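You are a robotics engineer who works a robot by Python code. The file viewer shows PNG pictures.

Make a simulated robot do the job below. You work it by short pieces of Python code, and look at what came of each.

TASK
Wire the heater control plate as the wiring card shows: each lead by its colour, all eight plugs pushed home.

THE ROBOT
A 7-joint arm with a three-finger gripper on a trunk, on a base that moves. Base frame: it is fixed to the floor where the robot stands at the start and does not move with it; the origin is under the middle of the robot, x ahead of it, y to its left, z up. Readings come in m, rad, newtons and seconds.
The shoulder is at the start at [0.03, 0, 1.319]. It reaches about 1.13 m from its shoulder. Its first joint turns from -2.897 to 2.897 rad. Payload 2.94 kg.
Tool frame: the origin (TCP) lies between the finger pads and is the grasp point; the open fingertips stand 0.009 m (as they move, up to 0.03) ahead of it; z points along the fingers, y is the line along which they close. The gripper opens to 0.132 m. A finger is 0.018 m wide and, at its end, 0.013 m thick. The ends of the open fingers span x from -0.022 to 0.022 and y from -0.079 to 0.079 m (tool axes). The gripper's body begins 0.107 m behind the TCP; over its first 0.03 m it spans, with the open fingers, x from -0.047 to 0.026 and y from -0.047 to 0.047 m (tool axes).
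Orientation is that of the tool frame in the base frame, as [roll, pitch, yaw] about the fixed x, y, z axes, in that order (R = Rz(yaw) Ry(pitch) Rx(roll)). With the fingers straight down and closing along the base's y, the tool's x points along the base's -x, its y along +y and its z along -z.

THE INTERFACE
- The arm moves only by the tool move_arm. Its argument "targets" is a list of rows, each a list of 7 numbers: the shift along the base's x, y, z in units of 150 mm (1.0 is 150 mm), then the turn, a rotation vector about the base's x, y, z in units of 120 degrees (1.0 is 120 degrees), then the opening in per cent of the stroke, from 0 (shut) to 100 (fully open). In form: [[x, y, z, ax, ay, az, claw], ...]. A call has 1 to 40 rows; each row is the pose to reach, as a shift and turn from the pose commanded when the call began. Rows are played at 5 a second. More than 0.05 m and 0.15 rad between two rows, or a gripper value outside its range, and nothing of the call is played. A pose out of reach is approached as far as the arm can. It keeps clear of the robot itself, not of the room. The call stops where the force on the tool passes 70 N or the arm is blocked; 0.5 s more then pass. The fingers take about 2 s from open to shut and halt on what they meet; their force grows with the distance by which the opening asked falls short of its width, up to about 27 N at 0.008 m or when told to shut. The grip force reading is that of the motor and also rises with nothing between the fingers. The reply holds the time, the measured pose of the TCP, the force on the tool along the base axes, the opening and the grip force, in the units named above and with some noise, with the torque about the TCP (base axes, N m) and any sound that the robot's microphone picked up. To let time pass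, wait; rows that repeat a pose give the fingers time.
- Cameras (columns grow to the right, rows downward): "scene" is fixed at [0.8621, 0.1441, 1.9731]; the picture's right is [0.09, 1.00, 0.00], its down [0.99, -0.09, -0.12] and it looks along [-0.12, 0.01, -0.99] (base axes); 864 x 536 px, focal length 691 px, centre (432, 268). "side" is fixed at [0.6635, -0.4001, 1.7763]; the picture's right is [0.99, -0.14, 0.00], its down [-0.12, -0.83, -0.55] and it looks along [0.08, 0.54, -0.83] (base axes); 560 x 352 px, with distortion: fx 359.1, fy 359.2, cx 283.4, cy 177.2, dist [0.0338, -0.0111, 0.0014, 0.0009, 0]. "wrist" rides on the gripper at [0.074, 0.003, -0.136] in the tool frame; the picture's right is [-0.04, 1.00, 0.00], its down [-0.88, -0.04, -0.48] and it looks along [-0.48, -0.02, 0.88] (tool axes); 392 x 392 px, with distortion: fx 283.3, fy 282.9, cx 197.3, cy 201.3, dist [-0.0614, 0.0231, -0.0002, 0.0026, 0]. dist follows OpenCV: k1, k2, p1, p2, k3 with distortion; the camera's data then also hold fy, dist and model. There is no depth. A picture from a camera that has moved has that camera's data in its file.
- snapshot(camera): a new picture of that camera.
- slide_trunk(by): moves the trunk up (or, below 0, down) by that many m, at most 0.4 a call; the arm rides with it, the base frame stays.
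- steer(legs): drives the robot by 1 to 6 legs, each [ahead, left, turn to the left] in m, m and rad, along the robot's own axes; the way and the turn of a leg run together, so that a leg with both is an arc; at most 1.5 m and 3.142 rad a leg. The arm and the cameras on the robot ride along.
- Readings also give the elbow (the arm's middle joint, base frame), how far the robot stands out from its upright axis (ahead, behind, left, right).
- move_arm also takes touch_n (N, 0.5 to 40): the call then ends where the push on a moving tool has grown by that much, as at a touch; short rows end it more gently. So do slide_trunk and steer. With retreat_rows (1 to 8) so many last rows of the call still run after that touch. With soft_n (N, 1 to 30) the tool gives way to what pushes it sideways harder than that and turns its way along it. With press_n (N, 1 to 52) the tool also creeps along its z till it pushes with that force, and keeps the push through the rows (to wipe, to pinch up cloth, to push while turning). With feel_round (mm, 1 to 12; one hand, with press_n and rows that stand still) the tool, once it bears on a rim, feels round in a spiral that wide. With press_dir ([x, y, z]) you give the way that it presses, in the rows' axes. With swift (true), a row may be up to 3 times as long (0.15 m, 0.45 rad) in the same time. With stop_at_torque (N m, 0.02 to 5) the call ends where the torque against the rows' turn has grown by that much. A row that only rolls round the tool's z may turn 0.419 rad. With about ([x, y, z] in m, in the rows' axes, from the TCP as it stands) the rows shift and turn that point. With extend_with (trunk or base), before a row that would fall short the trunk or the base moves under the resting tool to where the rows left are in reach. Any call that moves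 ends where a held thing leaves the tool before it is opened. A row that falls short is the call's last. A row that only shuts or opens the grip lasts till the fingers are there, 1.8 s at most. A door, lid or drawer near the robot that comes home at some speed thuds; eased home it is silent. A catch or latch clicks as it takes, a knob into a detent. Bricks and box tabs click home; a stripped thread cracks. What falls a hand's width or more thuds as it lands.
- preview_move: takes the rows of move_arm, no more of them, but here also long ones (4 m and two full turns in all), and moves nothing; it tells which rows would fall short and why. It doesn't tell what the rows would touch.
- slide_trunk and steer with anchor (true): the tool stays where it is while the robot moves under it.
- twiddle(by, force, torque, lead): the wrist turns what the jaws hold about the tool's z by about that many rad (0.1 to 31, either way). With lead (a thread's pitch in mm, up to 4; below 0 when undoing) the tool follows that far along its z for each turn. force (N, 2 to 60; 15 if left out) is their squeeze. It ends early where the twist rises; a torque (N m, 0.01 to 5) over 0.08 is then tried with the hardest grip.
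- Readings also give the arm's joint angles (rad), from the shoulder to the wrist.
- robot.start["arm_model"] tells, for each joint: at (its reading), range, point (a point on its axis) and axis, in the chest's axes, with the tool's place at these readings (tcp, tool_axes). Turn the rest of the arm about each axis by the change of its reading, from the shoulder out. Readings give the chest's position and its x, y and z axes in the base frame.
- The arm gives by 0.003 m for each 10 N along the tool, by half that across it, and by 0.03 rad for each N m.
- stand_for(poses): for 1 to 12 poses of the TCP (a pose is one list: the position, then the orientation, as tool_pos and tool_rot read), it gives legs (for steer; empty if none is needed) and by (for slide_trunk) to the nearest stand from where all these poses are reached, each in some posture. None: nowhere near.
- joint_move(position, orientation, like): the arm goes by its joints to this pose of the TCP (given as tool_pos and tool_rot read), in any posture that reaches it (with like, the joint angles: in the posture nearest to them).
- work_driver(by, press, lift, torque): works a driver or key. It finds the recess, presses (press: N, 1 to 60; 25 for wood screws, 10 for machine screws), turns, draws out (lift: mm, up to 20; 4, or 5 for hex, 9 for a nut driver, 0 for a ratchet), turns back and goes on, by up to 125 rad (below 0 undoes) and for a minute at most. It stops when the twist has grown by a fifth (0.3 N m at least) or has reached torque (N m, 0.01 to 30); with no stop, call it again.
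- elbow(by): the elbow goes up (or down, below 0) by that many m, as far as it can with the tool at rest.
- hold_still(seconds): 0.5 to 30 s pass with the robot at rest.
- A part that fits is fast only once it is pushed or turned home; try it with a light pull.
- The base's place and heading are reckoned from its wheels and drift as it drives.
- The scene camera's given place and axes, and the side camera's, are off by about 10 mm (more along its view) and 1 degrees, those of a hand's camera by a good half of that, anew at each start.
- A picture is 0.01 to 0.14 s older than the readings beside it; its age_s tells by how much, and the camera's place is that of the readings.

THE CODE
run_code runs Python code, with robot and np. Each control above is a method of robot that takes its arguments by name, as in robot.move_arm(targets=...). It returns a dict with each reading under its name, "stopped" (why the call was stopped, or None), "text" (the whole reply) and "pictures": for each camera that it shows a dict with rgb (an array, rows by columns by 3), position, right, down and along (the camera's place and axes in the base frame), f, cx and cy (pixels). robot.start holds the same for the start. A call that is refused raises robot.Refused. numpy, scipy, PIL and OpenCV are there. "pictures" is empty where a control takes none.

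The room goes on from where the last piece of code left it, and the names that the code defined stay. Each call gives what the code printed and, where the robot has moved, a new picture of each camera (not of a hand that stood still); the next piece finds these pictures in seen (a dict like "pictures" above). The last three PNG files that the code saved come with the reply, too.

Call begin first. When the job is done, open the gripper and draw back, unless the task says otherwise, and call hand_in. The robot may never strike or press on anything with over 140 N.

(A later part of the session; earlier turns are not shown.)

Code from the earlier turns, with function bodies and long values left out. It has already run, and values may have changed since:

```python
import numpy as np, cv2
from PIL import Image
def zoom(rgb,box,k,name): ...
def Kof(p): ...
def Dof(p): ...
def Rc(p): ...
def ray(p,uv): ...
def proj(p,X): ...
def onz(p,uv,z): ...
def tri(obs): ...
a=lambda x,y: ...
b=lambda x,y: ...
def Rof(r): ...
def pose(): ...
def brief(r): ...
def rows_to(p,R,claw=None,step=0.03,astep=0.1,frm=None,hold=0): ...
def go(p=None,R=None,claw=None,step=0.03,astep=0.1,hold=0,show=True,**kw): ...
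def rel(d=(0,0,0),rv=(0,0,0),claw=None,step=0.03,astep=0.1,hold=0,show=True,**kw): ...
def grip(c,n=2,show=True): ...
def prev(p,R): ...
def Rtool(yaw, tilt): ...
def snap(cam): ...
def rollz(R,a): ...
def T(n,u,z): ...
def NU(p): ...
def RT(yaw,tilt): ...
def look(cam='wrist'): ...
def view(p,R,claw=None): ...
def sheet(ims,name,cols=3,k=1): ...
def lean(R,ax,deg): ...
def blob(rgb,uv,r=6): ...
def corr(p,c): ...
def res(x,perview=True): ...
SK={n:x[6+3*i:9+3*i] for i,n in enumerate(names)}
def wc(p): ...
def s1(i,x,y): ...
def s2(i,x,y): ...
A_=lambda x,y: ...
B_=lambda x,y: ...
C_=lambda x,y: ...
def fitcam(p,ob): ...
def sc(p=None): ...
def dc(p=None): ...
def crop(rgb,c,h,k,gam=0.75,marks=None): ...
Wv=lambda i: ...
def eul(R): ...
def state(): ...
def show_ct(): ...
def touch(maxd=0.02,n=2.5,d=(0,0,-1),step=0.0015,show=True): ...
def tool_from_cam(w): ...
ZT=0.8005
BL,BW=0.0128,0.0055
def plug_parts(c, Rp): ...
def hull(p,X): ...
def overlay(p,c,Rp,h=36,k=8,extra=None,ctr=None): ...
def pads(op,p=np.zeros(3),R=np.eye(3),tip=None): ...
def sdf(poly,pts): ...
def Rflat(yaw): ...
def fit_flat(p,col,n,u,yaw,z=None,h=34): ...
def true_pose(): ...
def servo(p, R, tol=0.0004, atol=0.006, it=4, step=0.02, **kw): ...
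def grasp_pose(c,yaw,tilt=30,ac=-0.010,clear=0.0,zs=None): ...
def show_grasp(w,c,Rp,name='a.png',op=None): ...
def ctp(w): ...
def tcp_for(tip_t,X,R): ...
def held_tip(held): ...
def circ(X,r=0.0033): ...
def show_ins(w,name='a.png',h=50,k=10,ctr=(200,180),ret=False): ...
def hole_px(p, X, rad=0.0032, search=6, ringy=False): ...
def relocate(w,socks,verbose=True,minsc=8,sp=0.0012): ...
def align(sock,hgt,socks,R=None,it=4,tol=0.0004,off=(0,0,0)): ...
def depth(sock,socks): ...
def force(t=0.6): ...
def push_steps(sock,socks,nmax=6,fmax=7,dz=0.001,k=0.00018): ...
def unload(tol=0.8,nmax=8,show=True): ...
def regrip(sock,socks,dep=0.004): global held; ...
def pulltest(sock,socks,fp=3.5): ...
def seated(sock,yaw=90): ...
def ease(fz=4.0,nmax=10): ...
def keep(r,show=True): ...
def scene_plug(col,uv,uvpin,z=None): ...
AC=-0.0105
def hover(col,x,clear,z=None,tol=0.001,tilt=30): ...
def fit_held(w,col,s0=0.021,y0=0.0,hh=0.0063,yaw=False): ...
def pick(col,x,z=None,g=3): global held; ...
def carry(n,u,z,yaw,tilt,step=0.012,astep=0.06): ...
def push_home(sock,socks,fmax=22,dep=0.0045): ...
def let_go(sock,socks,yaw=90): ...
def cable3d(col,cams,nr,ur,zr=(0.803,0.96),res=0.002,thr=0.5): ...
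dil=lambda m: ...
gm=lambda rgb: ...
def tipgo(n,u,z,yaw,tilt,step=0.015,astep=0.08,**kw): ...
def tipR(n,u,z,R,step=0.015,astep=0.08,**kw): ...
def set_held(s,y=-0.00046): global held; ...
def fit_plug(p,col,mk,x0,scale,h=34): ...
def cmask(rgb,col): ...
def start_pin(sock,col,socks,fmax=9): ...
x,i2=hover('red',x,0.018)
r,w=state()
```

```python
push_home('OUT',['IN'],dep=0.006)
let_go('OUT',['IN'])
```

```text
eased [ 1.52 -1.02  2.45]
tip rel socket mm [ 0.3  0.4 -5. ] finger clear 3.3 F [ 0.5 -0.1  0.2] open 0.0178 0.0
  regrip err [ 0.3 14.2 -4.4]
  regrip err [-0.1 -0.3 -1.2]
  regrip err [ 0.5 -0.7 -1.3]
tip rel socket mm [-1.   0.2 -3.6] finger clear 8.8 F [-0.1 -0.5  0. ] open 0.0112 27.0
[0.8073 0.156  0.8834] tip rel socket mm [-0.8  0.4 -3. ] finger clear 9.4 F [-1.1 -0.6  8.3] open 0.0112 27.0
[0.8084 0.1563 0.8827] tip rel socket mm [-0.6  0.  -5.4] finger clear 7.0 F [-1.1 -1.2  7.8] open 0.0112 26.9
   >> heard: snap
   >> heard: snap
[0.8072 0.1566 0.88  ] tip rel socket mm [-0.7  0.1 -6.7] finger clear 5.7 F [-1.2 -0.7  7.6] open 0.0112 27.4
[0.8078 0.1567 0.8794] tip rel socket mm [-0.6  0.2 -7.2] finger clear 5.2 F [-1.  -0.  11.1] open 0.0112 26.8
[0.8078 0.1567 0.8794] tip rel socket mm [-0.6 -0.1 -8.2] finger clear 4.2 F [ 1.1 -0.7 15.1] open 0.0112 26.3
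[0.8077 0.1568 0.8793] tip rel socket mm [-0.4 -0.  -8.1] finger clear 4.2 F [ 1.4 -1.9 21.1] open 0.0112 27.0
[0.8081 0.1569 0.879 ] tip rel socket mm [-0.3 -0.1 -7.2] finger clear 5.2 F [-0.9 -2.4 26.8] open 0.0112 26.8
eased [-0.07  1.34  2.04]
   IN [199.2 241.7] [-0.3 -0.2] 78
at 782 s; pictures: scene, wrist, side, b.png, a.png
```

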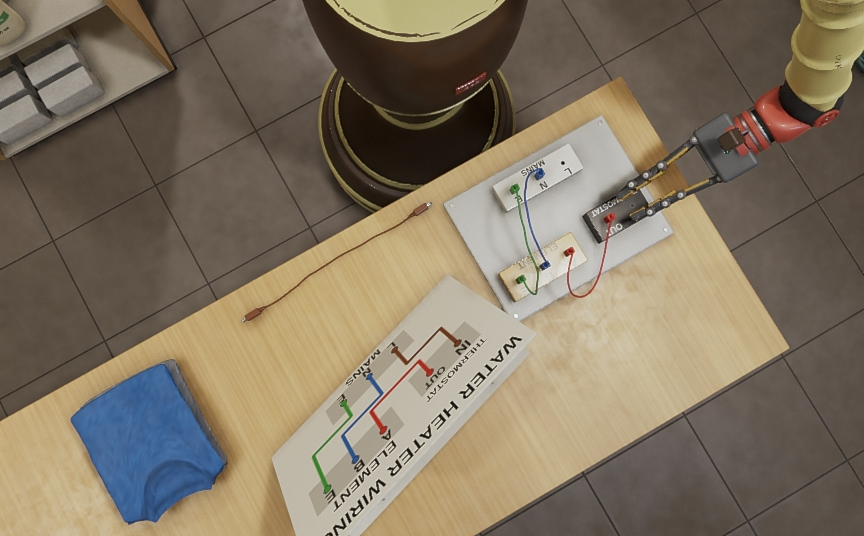

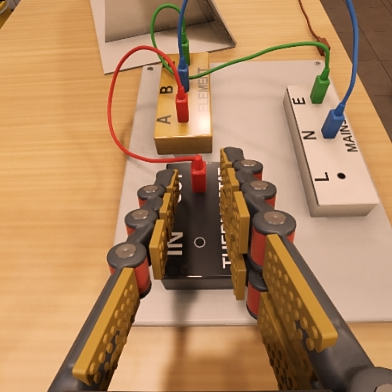

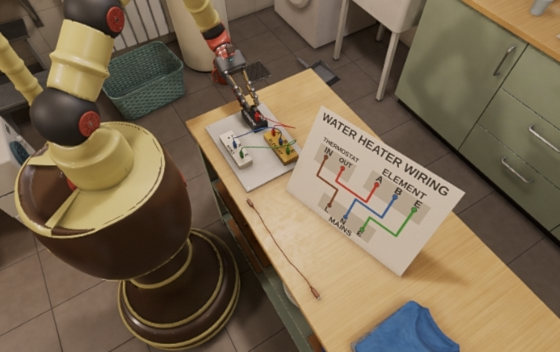

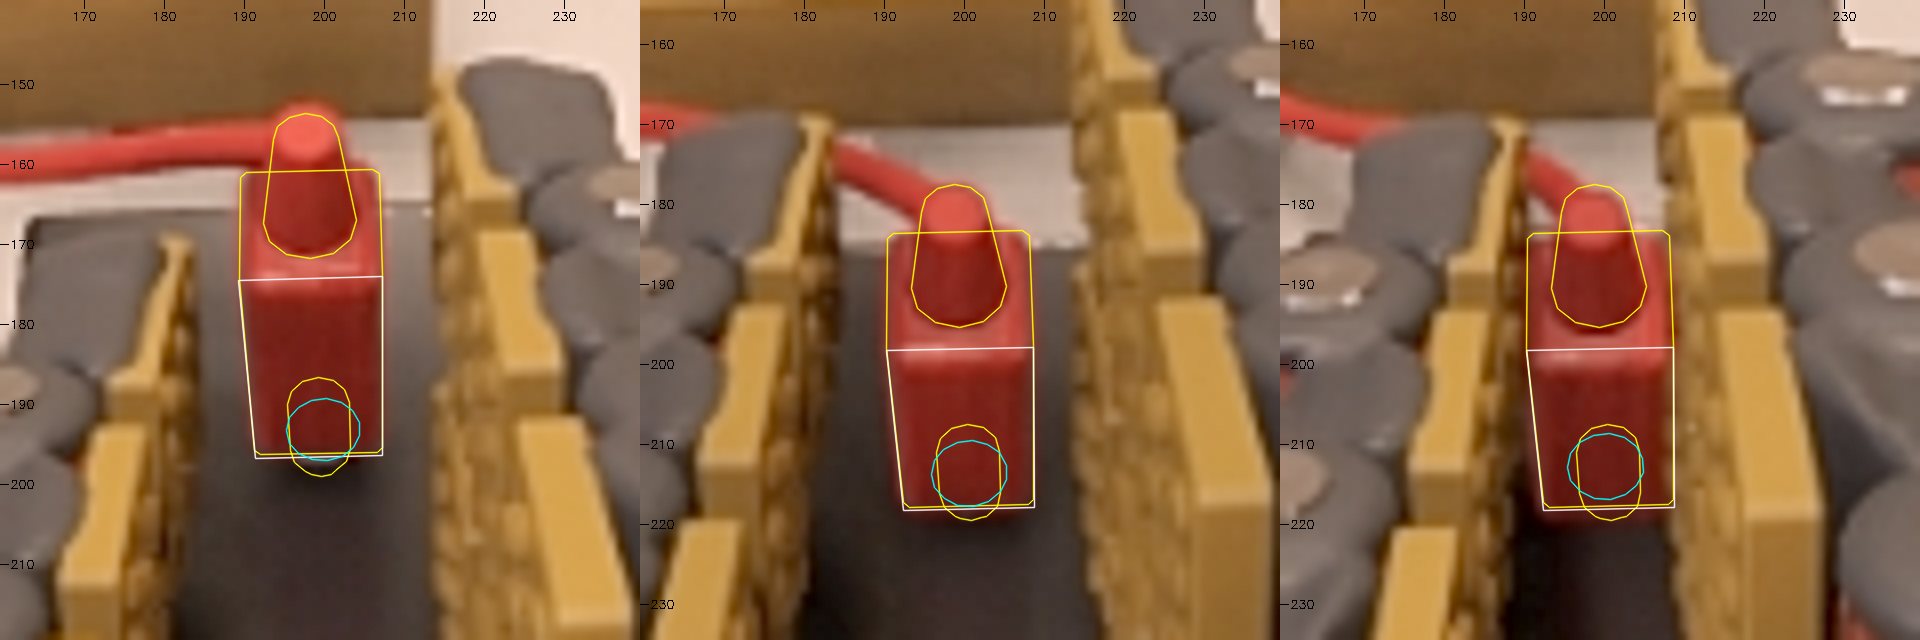

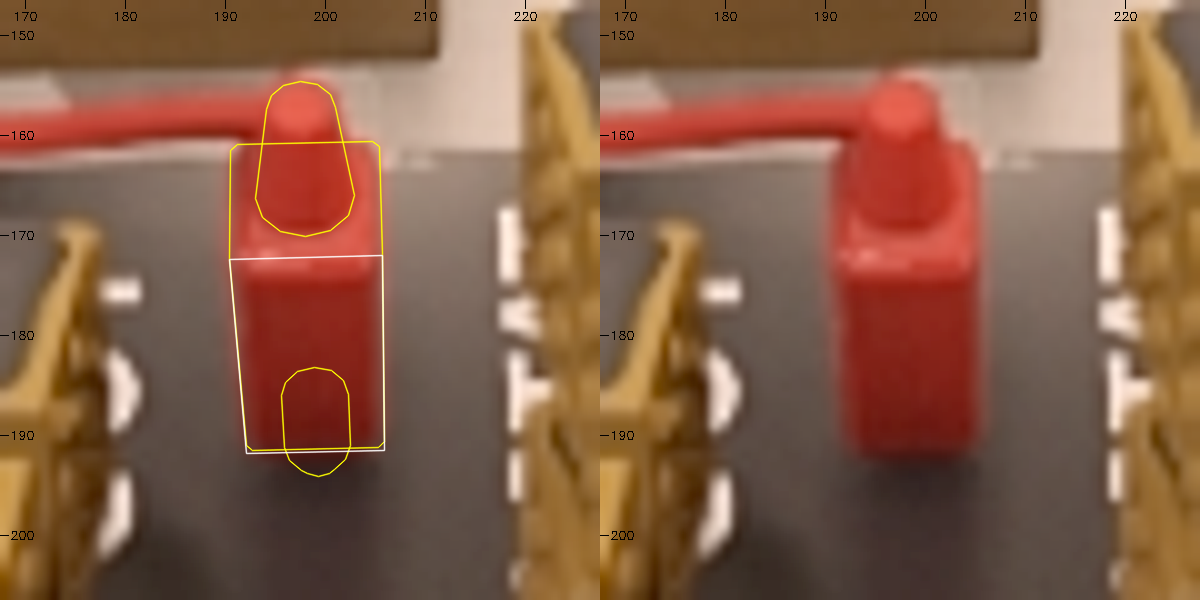

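```python
rel(T(0,0.03,0.05),show=False)
go(T(0.82,0.22,1.06),RT(45,-10),claw=60,show=False)
go(T(0.86,0.18,1.08),RT(0,-15),show=False)
r=keep(robot.steer(legs=[[-0.13,0,0]]));print(r['robot x, y, heading'])
go(T(0.76,0.18,1.02),RT(0,-5),claw=100,show=False)
r,w=state();p=wc(w);dd=[]
for s_ in('L','IN'):
    uv,q=hole_px(p,SK[s_],ringy=s_ in('IN','OUT'),search=8);dd.append(onz(p,uv,SK[s_][2])-SK[s_]);print(s_,uv,q,NU(dd[-1])*1000)
```

```text
t 789.5 pos [0.595, 0.4621, 1.0818] rot [-3.139, -0.269, -2.724] F [0.7, 0.5, 0.6] T [-0.01, 0.06, 0.01] open 0.0786 g 0.0 q [-0.19, 0.532, 0.031, 1.676, 0.054, 1.161, 0.161]  
[0.1188, 0.1233, 0.417]
L [150.0846  72.5997] 125.30321375065496 [ 0.3432 -0.6946  0.    ]
IN [209.2979 180.516 ] 43.9424630381549 [-0.3408 -1.2073  0.    ]
at 791 s; pictures: scene, wrist, side
```

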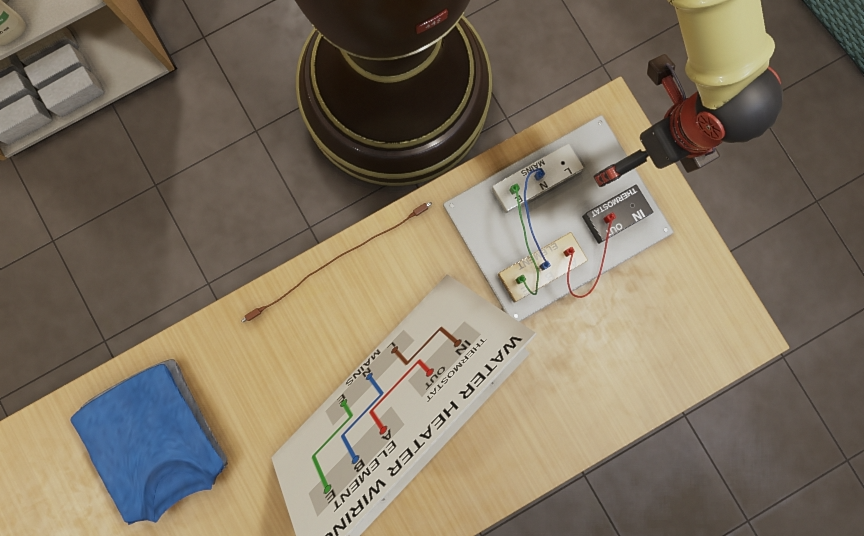

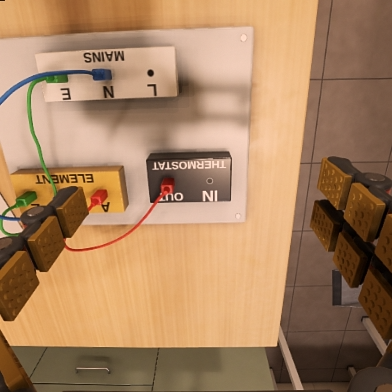

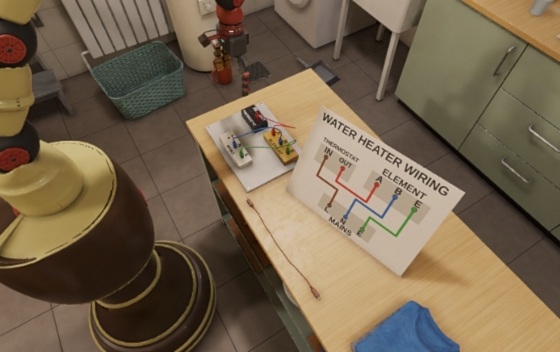

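```python
for k in SK: SK[k]=SK[k]+np.mean(dd,0)
go(T(0.68,0.12,1.08),RT(45,0),claw=17,show=False)
go(T(0.64,-0.08,1.06),RT(90,10),show=False)
x=np.array([0.635,-0.118,92.])
c=T(x[0],x[1],ZT+BW);pg,Rg=grasp_pose(c,x[2],30,AC,0.04);print(prev(pg,Rg))
r=go(pg,Rg,step=0.02)
r,w=state();p=wc(w);uv=proj(p,c)[0];u_,v_=np.round(uv).astype(int)
a=w['rgb'].astype(float);hue=(a[...,1]-a[...,2])/np.maximum(a[...,0]-a[...,2],1)
print(hue[v_-20:v_+22:3,u_].round(2),hue[v_,u_-16:u_+17:2].round(2))
x,(c,Rp)=fit_flat(p,'brown',*x);print(x)
Image.fromarray(np.hstack([overlay(p,c,Rp,40,7),crop(np.repeat((cmask(w['rgb'],'brown')*255).astype(np.uint8)[...,None],3,2),proj(p,c)[0],40,7,gam=1)])).save('b.png')
```

```text
every row is in reach
t 799.4 pos [0.6351, 0.1355, 0.8749] rot [3.139, 0.53, -1.118] F [-0.2, 1.1, -0.1] T [-0.02, -0.02, -0.03] open 0.0223 g 0.1 q [0.635, 0.658, 0.342, 1.721, 0.557, 0.845, -2.705]  
[0.28 0.28 0.29 0.29 0.27 0.29 0.32 0.32 0.31 0.31 0.31 0.31 0.31 0.35] [0.49 0.48 0.48 0.48 0.45 0.33 0.29 0.31 0.31 0.3  0.28 0.3  0.33 0.4  0.44 0.47 0.48]
[ 0.6341 -0.1166 92.6275]
at 800 s; pictures: scene, wrist, side, b.png
```

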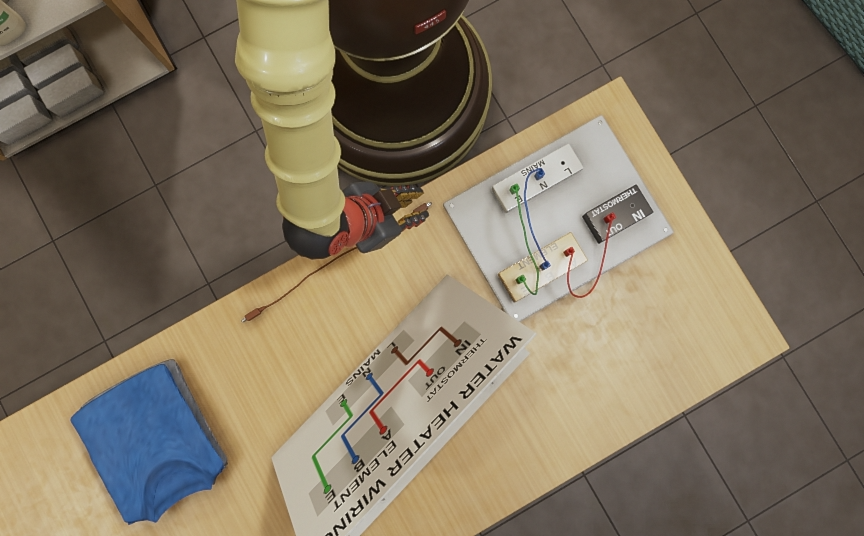

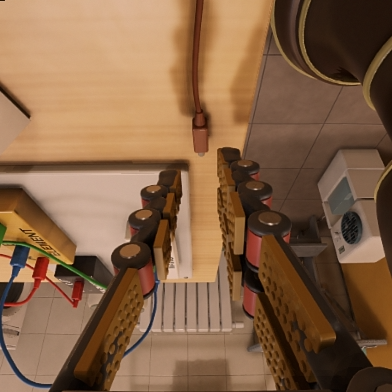

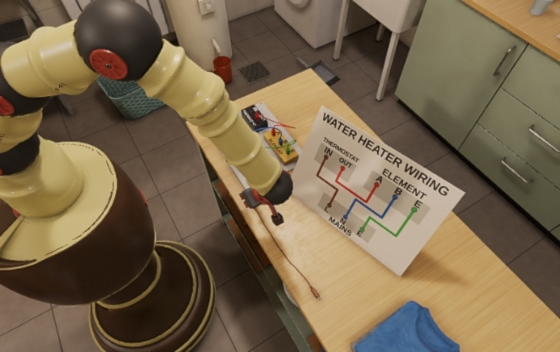

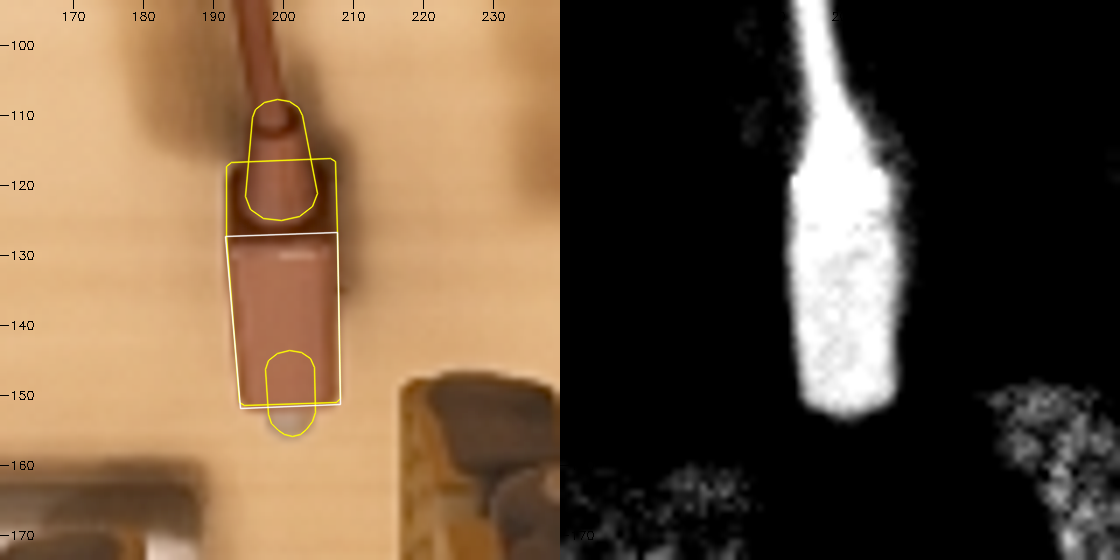

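```python
AC=-0.0098
x,i2=hover('brown',x,0.018)
pick('brown',x)
```

```text
hover 0.018 fit [ 0.634  -0.1168 92.8616]
hover 0.0035 fit [ 0.6337 -0.1153 92.1686]
touch [ 0.6344 -0.1328  0.8371] [-0.42, 0.06, 0.49] [0.02, 0.03, 0.03]
  in hand s,y [  20.2166    0.1429 -261.7514] a_c -9.3
t 810.0 pos [0.6334, 0.1366, 0.837] rot [-3.136, 0.525, -1.104] F [0.4, -0.8, 0.7] T [0.04, 0.02, -0.01] open 0.011 g 20.0 q [0.632, 0.719, 0.375, 1.681, 0.579, 0.798, -2.752]  
  in hand s,y [21.6066 -0.5551] a_c -10.7
  in hand s,y [22.6651 -0.3877] a_c -11.8
t 812.0 pos [0.6342, 0.1361, 0.8496] rot [-3.136, 0.522, -1.104] F [-0.7, 0.2, -0.4] T [-0.03, -0.03, -0.01] open 0.011 g 20.0 q [0.632, 0.691, 0.37, 1.695, 0.571, 0.812, -2.738]
at 812 s; pictures: scene, wrist, side, a.png
```

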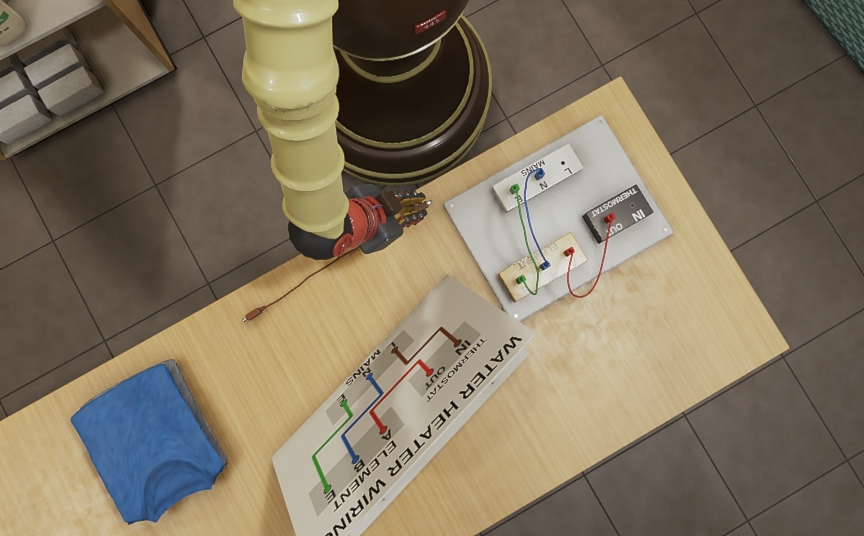

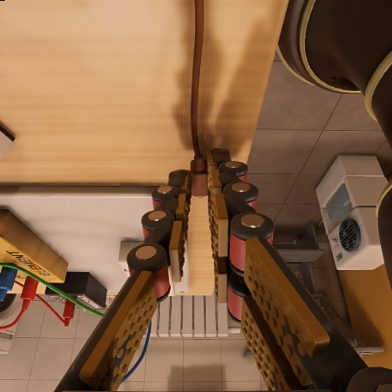

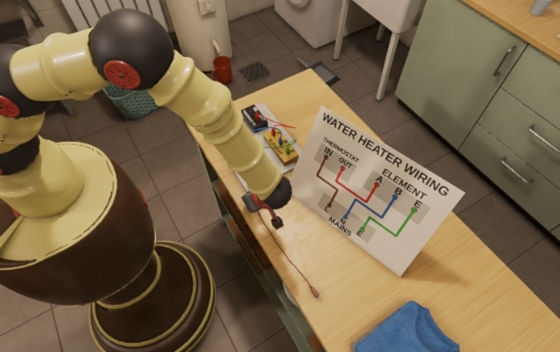

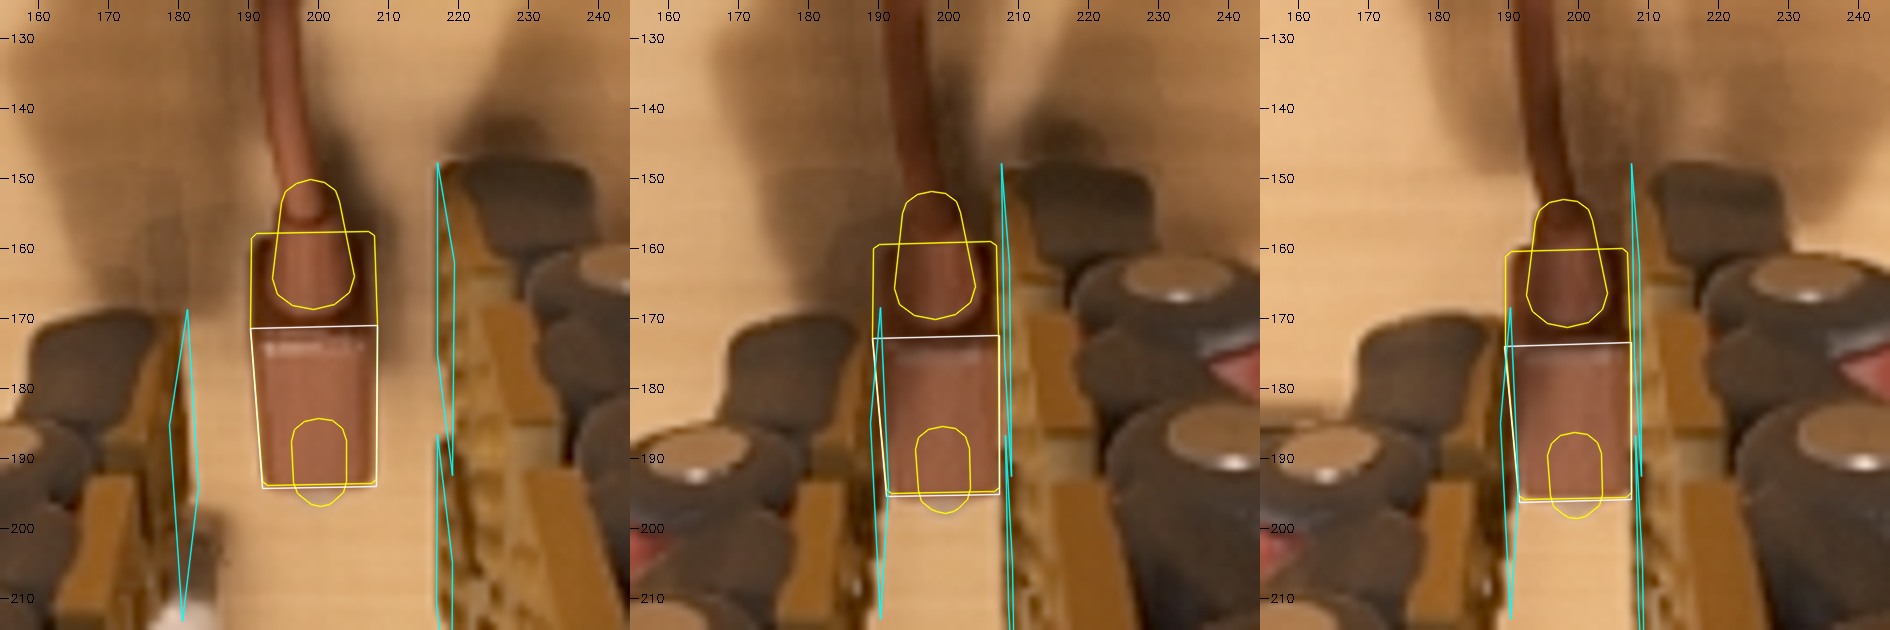

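```python
set_held(0.0221,-0.00045)
carry(0.64,-0.05,0.86,90,20)
carry(0.636,0.04,0.865,90,0)
carry(0.636,0.11,0.868,90,-35)
carry(0.66,0.128,0.868,90,-60)
carry(0.688,0.128,0.866,90,-60)
r,w=state();fit_held(w,'brown',0.0221);show_ins(w,h=70,k=7,ctr=(200,200))
```

```text
carry [ 0.6392 -0.0489  0.8622] [-0.2, -0.6, -0.1] 0.011 [0.487, 0.497, 0.379, 1.864, 0.536, 0.641, -2.534] 
carry [0.6373 0.0389 0.8648] [0.4, -0.9, -0.2] 0.011 [0.096, 0.38, 0.354, 2.056, 0.002, 0.349, -1.669] 
carry [0.6343 0.1114 0.867 ] [1.1, -0.1, 0.2] 0.011 [-0.452, 0.445, 0.49, 1.841, -0.791, 0.827, -0.436] 
carry [0.6612 0.1265 0.8683] [0.4, -0.2, -0.4] 0.011 [-0.604, 0.75, 0.445, 1.562, -0.827, 1.279, -0.326] 
carry [0.6885 0.1288 0.8655] [0.5, 0.8, 0.1] 0.011 [-0.585, 0.791, 0.424, 1.503, -0.846, 1.302, -0.358] 
  in hand s,y [22.1772 -0.5974] a_c -11.3
at 823 s; pictures: scene, wrist, side, a.png
```

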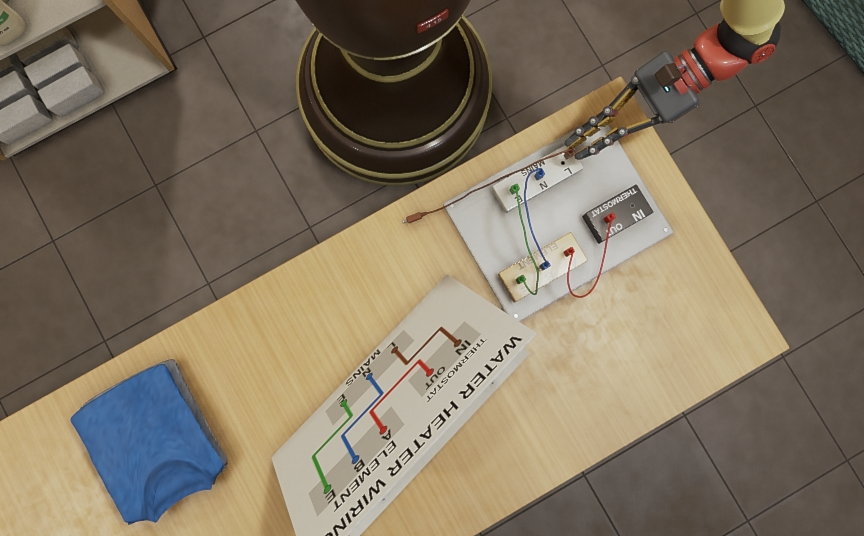

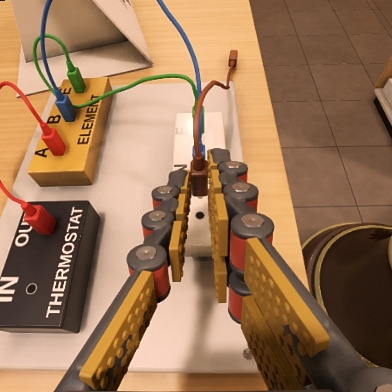

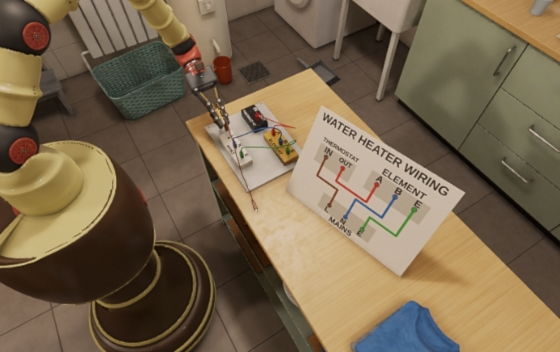

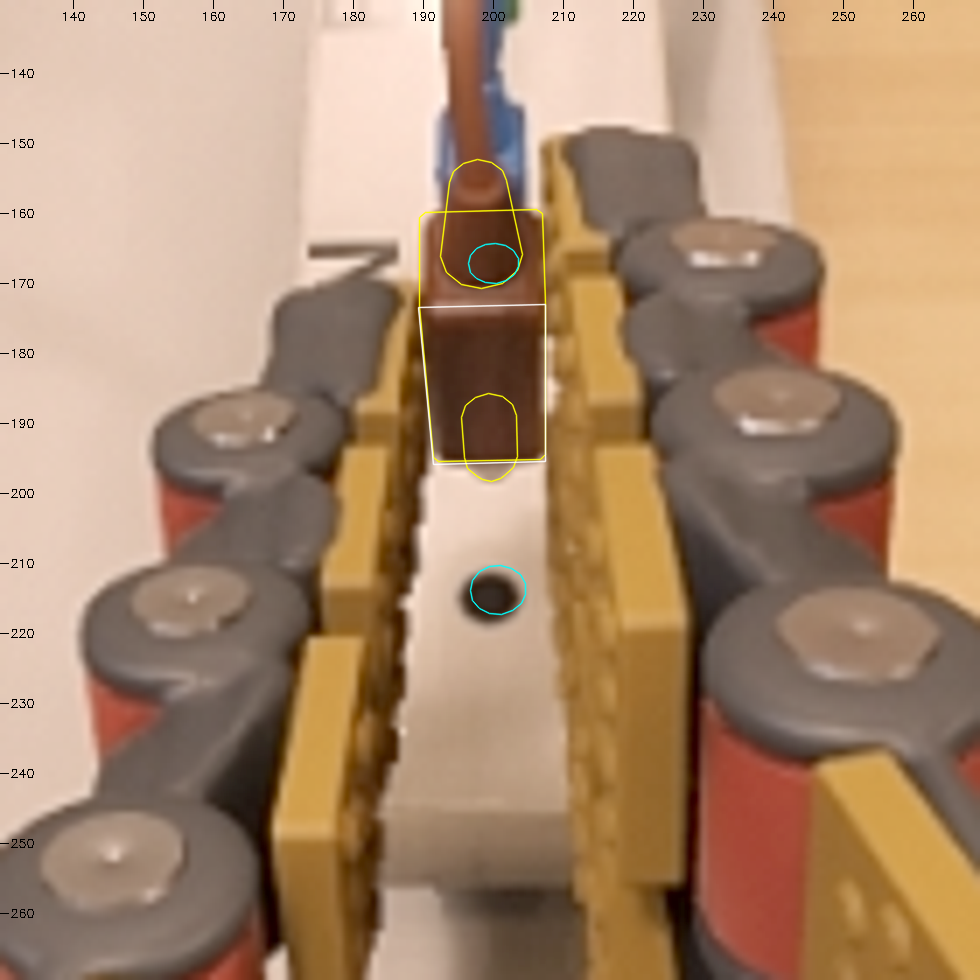

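```python
start_pin('L','brown',[])
```

```text
L [199.4 214.9] [-1.1  1.2] 118
err [-0.9523  1.7117 15.3894]
err [-0.1311  0.0922 -0.5353]
   L [199.9 207.1] [-0.9  3.3] 105
err [-0.1355  0.1108  7.5545]
err [-0.5506 -0.3095 -0.1616]
err [-0.0415 -0.1609  0.1725]
shift [ 0.4367  0.7904 -0.4711]
touch [0.6885 0.1561 0.8739] [-1.07, 0.08, 0.81] [0.05, 0.06, -0.02]
tip rel socket mm [ 1.1  0.6 -1.4] finger clear 5.6 F [-0.6  1.5 -0.5] open 0.011 20.4
[0.6885 0.1563 0.8735] tip rel socket mm [-0.9 -0.3 -1.6] finger clear 5.3 F [-0.2 -0.8  3.3] open 0.011 20.0
[0.6883 0.1561 0.8742] tip rel socket mm [-0.1  0.8 -2.3] finger clear 4.6 F [-1.9 -0.7  3.5] open 0.0106 19.9
[0.6896 0.158  0.8711] tip rel socket mm [ 0.3  0.8 -2.8] finger clear 4.0 F [ 0.5 -0.1  5.4] open 0.0106 19.6
[0.6897 0.1579 0.8711] tip rel socket mm [ 0.6  1.  -4.2] finger clear 2.7 F [-2.   0.9  6.8] open 0.0106 19.7
[0.6894 0.1578 0.8708] tip rel socket mm [ 1.  -0.1 -2. ] finger clear 4.7 F [-0.2 -0.1  9.3] open 0.0112 20.0
at 839 s; pictures: scene, wrist, side, a.png
```

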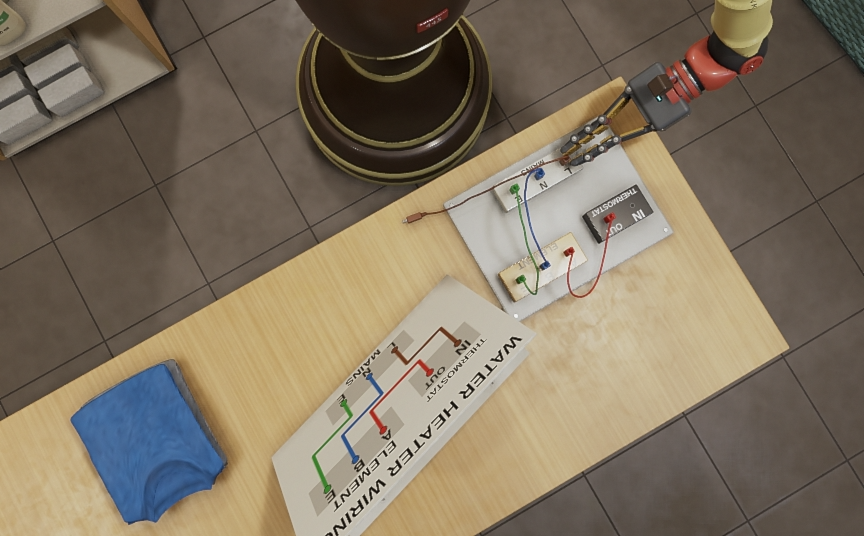

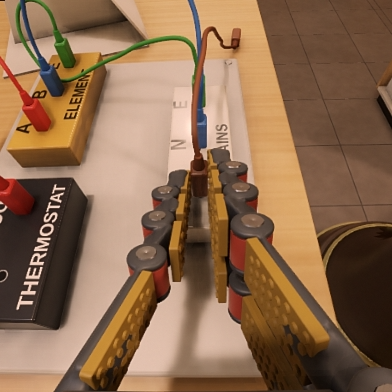

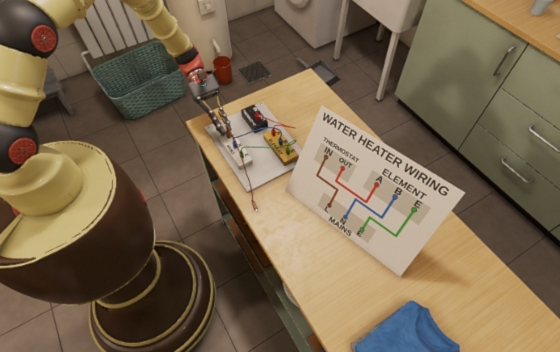

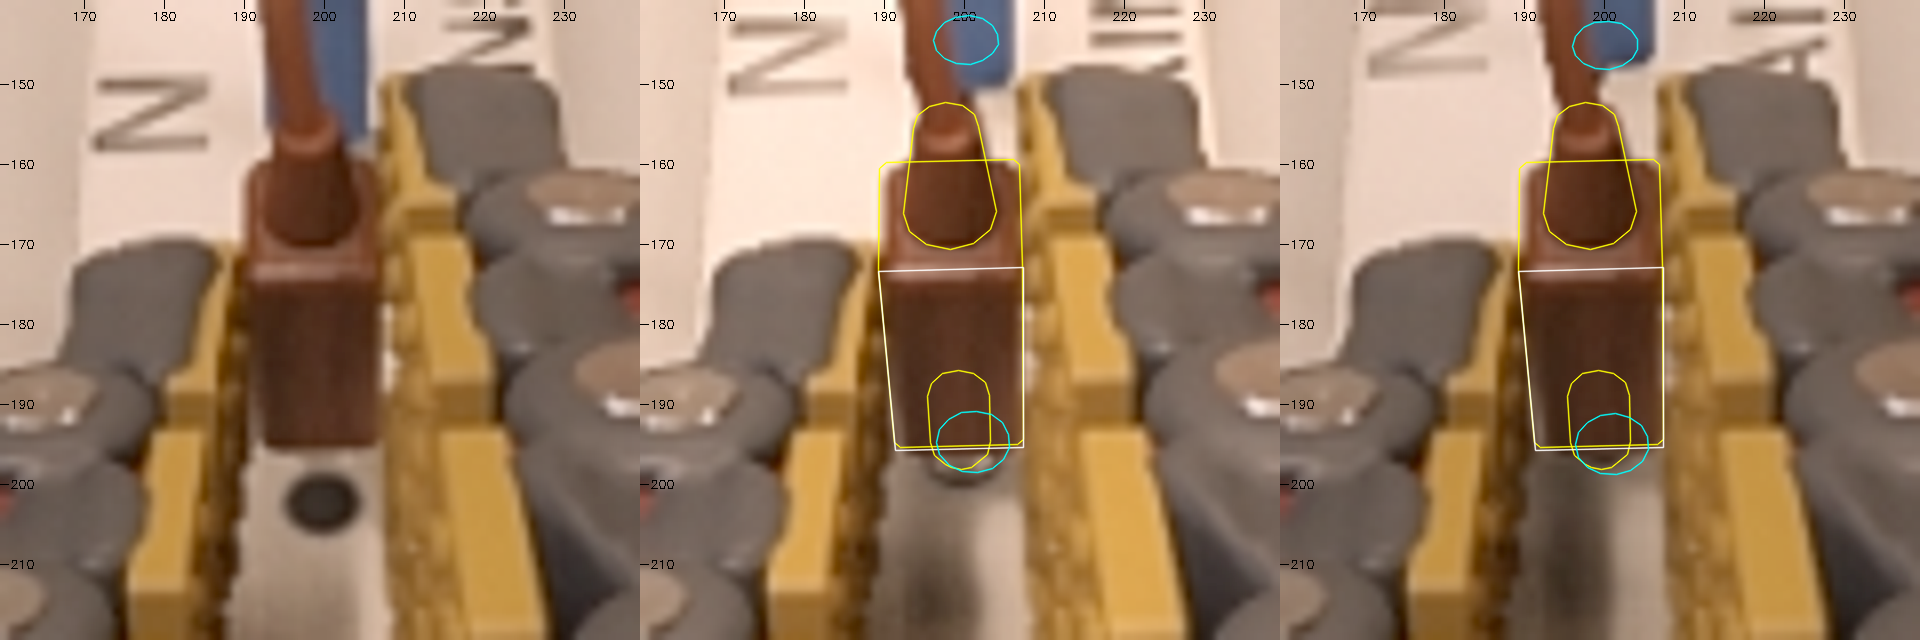

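```python
w=push_steps('L',[],2,fmax=10.5,dz=0.001)
push_home('L',[])
let_go('L',[])
```

```text
[0.6888 0.1582 0.8685] tip rel socket mm [ 0.3  0.8 -4.9] finger clear 2.0 F [-0.  -0.6  8. ] open 0.0108 19.3
[0.6887 0.1582 0.8685] tip rel socket mm [ 0.3  0.8 -4.9] finger clear 1.9 F [1.1 0.7 9.9] open 0.0108 19.8
eased [0.8  0.82 2.48]
tip rel socket mm [ 0.4  0.9 -6.3] finger clear 0.6 F [0.2 1.  2.6] open 0.0182 0.0
  regrip err [ 0.4 14.8 -8.6]
  regrip err [ 0.4 -0.7  0.1]
tip rel socket mm [-0.9  0.8 -5.2] finger clear 8.6 F [-0.6 -0.2  0.2] open 0.0109 26.9
[0.6887 0.1425 0.8775] tip rel socket mm [-1.2 -0.1 -5.2] finger clear 8.6 F [ 0.2 -1.5  4.9] open 0.0109 27.2
[0.6889 0.1426 0.8774] tip rel socket mm [-1.1 -0.1 -5.5] finger clear 8.3 F [-1.2  0.3  8. ] open 0.0109 26.6
   >> heard: snap
   >> heard: snap
[0.6879 0.1424 0.8739] tip rel socket mm [-0.4 -0.3 -8.2] finger clear 5.6 F [ 0.5 -0.5  7.9] open 0.0109 26.4
[0.688  0.1425 0.8739] tip rel socket mm [ 0.3 -0.9 -8.3] finger clear 5.5 F [-1.  -0.9 15. ] open 0.0109 26.7
[0.6883 0.1425 0.8737] tip rel socket mm [-0.3 -0.2 -8. ] finger clear 5.8 F [ 0.3 -2.4 18.4] open 0.0109 27.0
[0.6884 0.1425 0.8735] tip rel socket mm [ 1.4 -0.9 -7.6] finger clear 6.2 F [ 0.4 -2.2 24. ] open 0.0109 27.1
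eased [0.95 1.2  4.44]
at 862 s; pictures: scene, wrist, side, b.png, a.png
```

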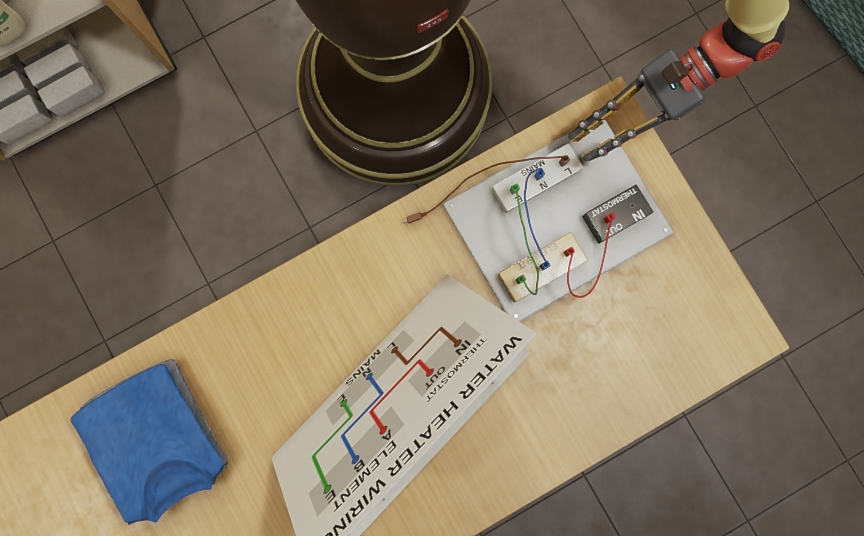

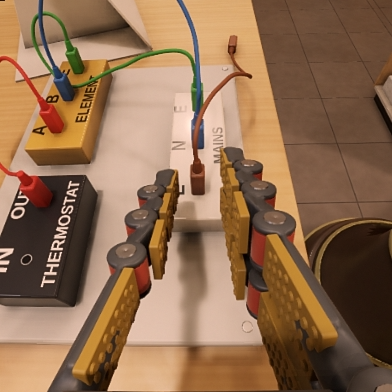

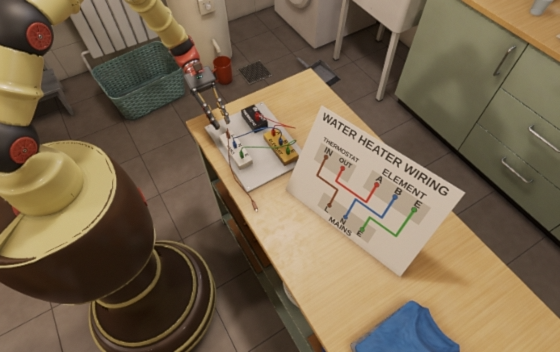

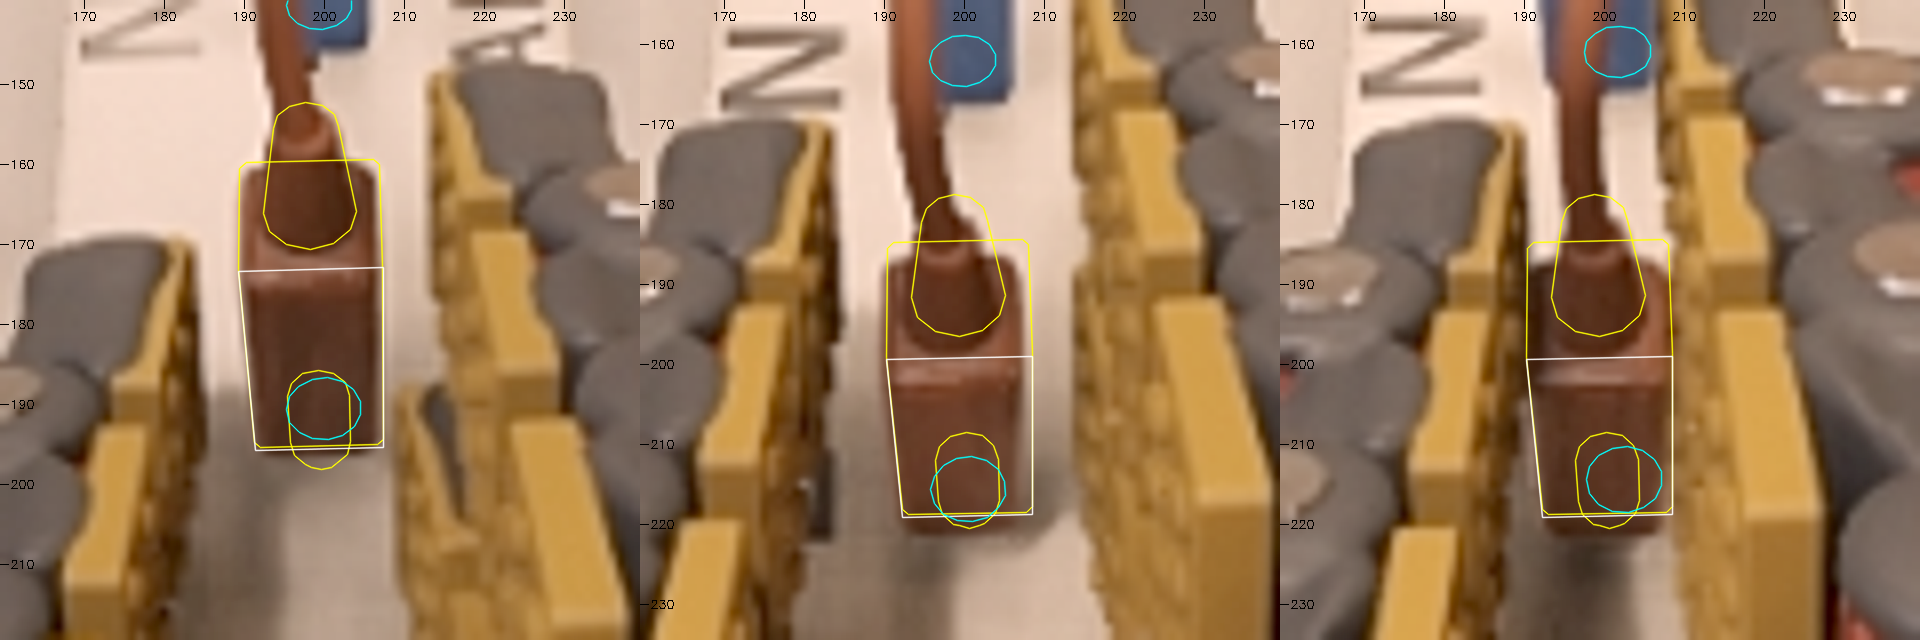

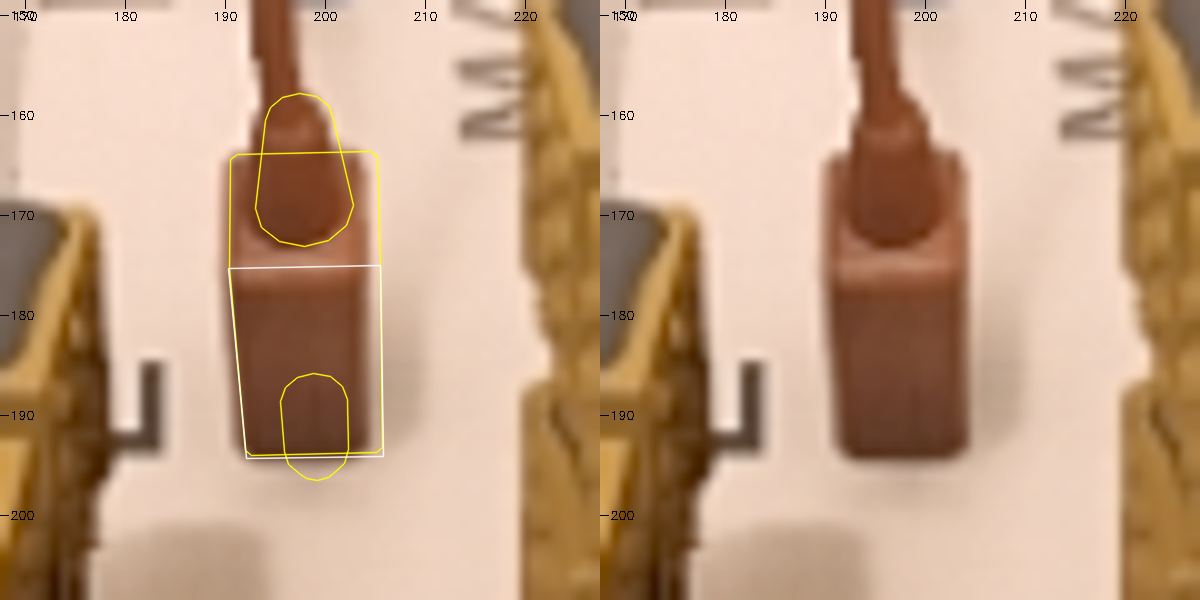

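```python
rel(T(0,0.03,0.06),show=False)
go(T(0.68,0.19,1.08),RT(60,0),claw=17,show=False)
p=sc(snap('scene'));c=NU(onz(p,(414,217),ZT+BW));d=NU(onz(p,(402,222),ZT+BW))-c;x=np.array([c[0],c[1],np.degrees(np.arctan2(d[1],d[0]))]);print(x)
go(T(0.67,0.0,1.08),RT(-30,0),show=False)
c=T(x[0],x[1],ZT+BW);pg,Rg=grasp_pose(c,x[2],30,AC,0.05);print(prev(pg,Rg))
go(T(x[0],x[1]+0.0,1.04),RT(x[2],15),show=False)
go(pg,Rg,step=0.02)
r,w=state();p=wc(w);x,(c,Rp)=fit_flat(p,'brown',*x);print(x)
x,i1=hover('brown',x,0.035,tol=0.003)
x,i2=hover('brown',x,0.018)
sheet([i1,i2],'a.png',2)
```

```text
[  0.6388  -0.1331 -96.6023]
every row is in reach
t 874.9 pos [0.6316, 0.154, 0.8874] rot [-3.14, 0.524, 1.874] F [-0.1, 0.6, 0.1] T [0.03, -0.01, 0.0] open 0.023 g 0.1 q [0.096, 0.262, 0.824, 1.684, -1.002, 0.634, 2.494]  
[  0.6404  -0.1319 -98.5734]
hover 0.035 fit [  0.6408  -0.1321 -98.785 ]
hover 0.018 fit [  0.6397  -0.1335 -98.2181]
at 879 s; pictures: scene, wrist, side, a.png
```

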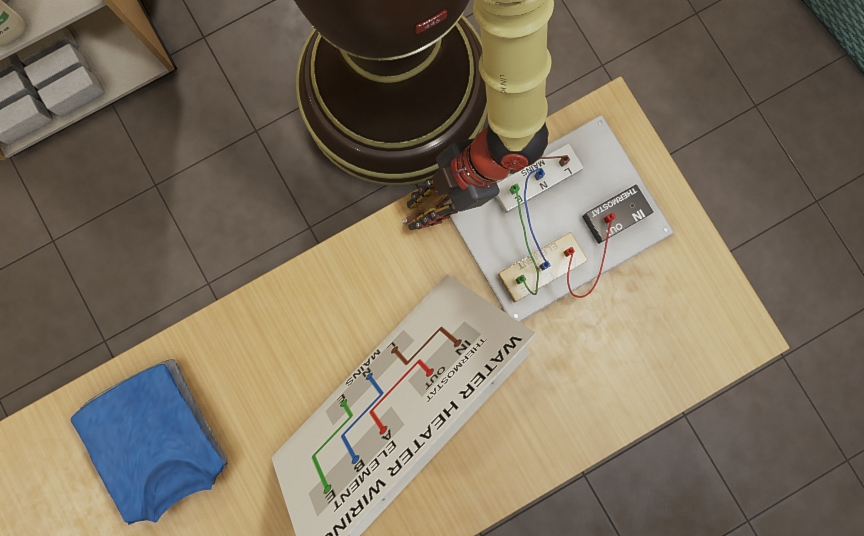

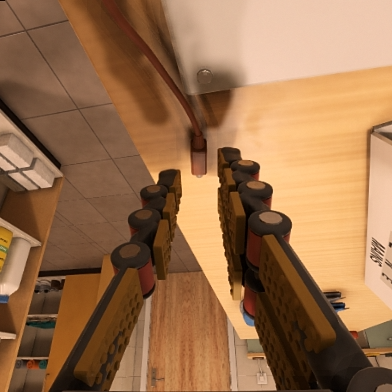

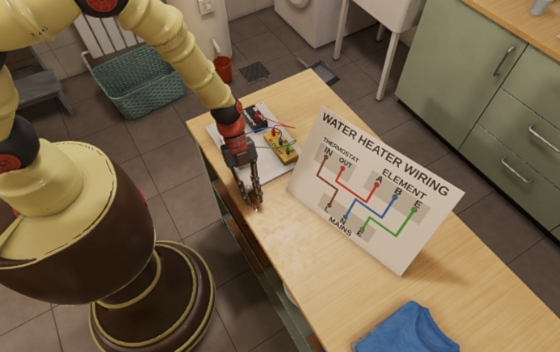

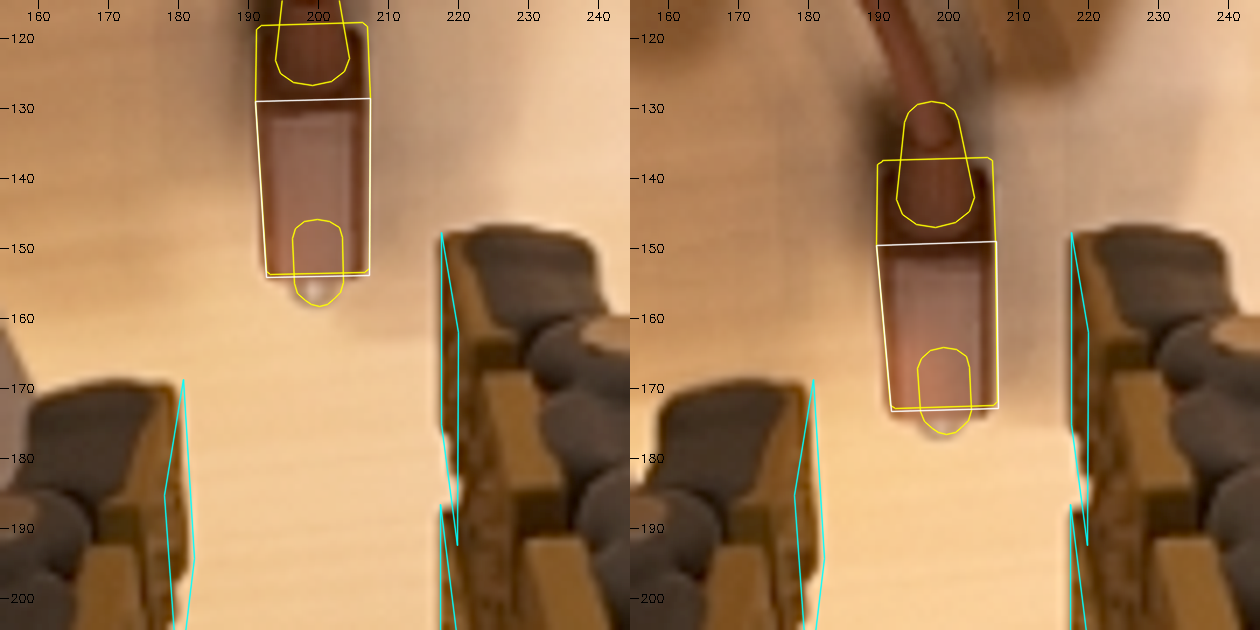

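```python
AC=-0.0093
pick('brown',x)
```

```text
hover 0.0035 fit [  0.6405  -0.1322 -98.5141]
touch [ 0.6425 -0.1196  0.8362] [-0.01, 0.3, 1.28] [-0.01, -0.04, 0.01]
  in hand s,y [  16.8223   -0.3057 -217.697 ] a_c -5.9
touch [ 0.6426 -0.1174  0.8369] [0.21, 0.04, 1.49] [0.02, -0.04, -0.01]
  in hand s,y [  19.0316    0.09   -200.2924] a_c -8.1
touch [ 0.6434 -0.1144  0.8362] [0.01, 0.07, 1.8] [0.02, -0.01, -0.01]
  in hand s,y [  20.5666   -0.1984 -540.5951] a_c -9.7
t 894.7 pos [0.6345, 0.1572, 0.8358] rot [3.138, 0.52, 1.841] F [0.1, 0.7, -0.5] T [-0.05, -0.01, 0.01] open 0.0113 g 18.4 q [0.096, 0.353, 0.888, 1.583, -1.044, 0.611, 2.585]  
  in hand s,y [22.3609 -0.4611] a_c -11.5
  in hand s,y [23.7129 -0.3305] a_c -12.8
t 896.7 pos [0.6353, 0.157, 0.8513] rot [3.138, 0.52, 1.838] F [1.3, 0.5, -0.9] T [0.0, 0.01, 0.0] open 0.0113 g 19.6 q [0.096, 0.325, 0.873, 1.607, -1.019, 0.621, 2.555]
at 897 s; pictures: scene, wrist, side, a.png
```

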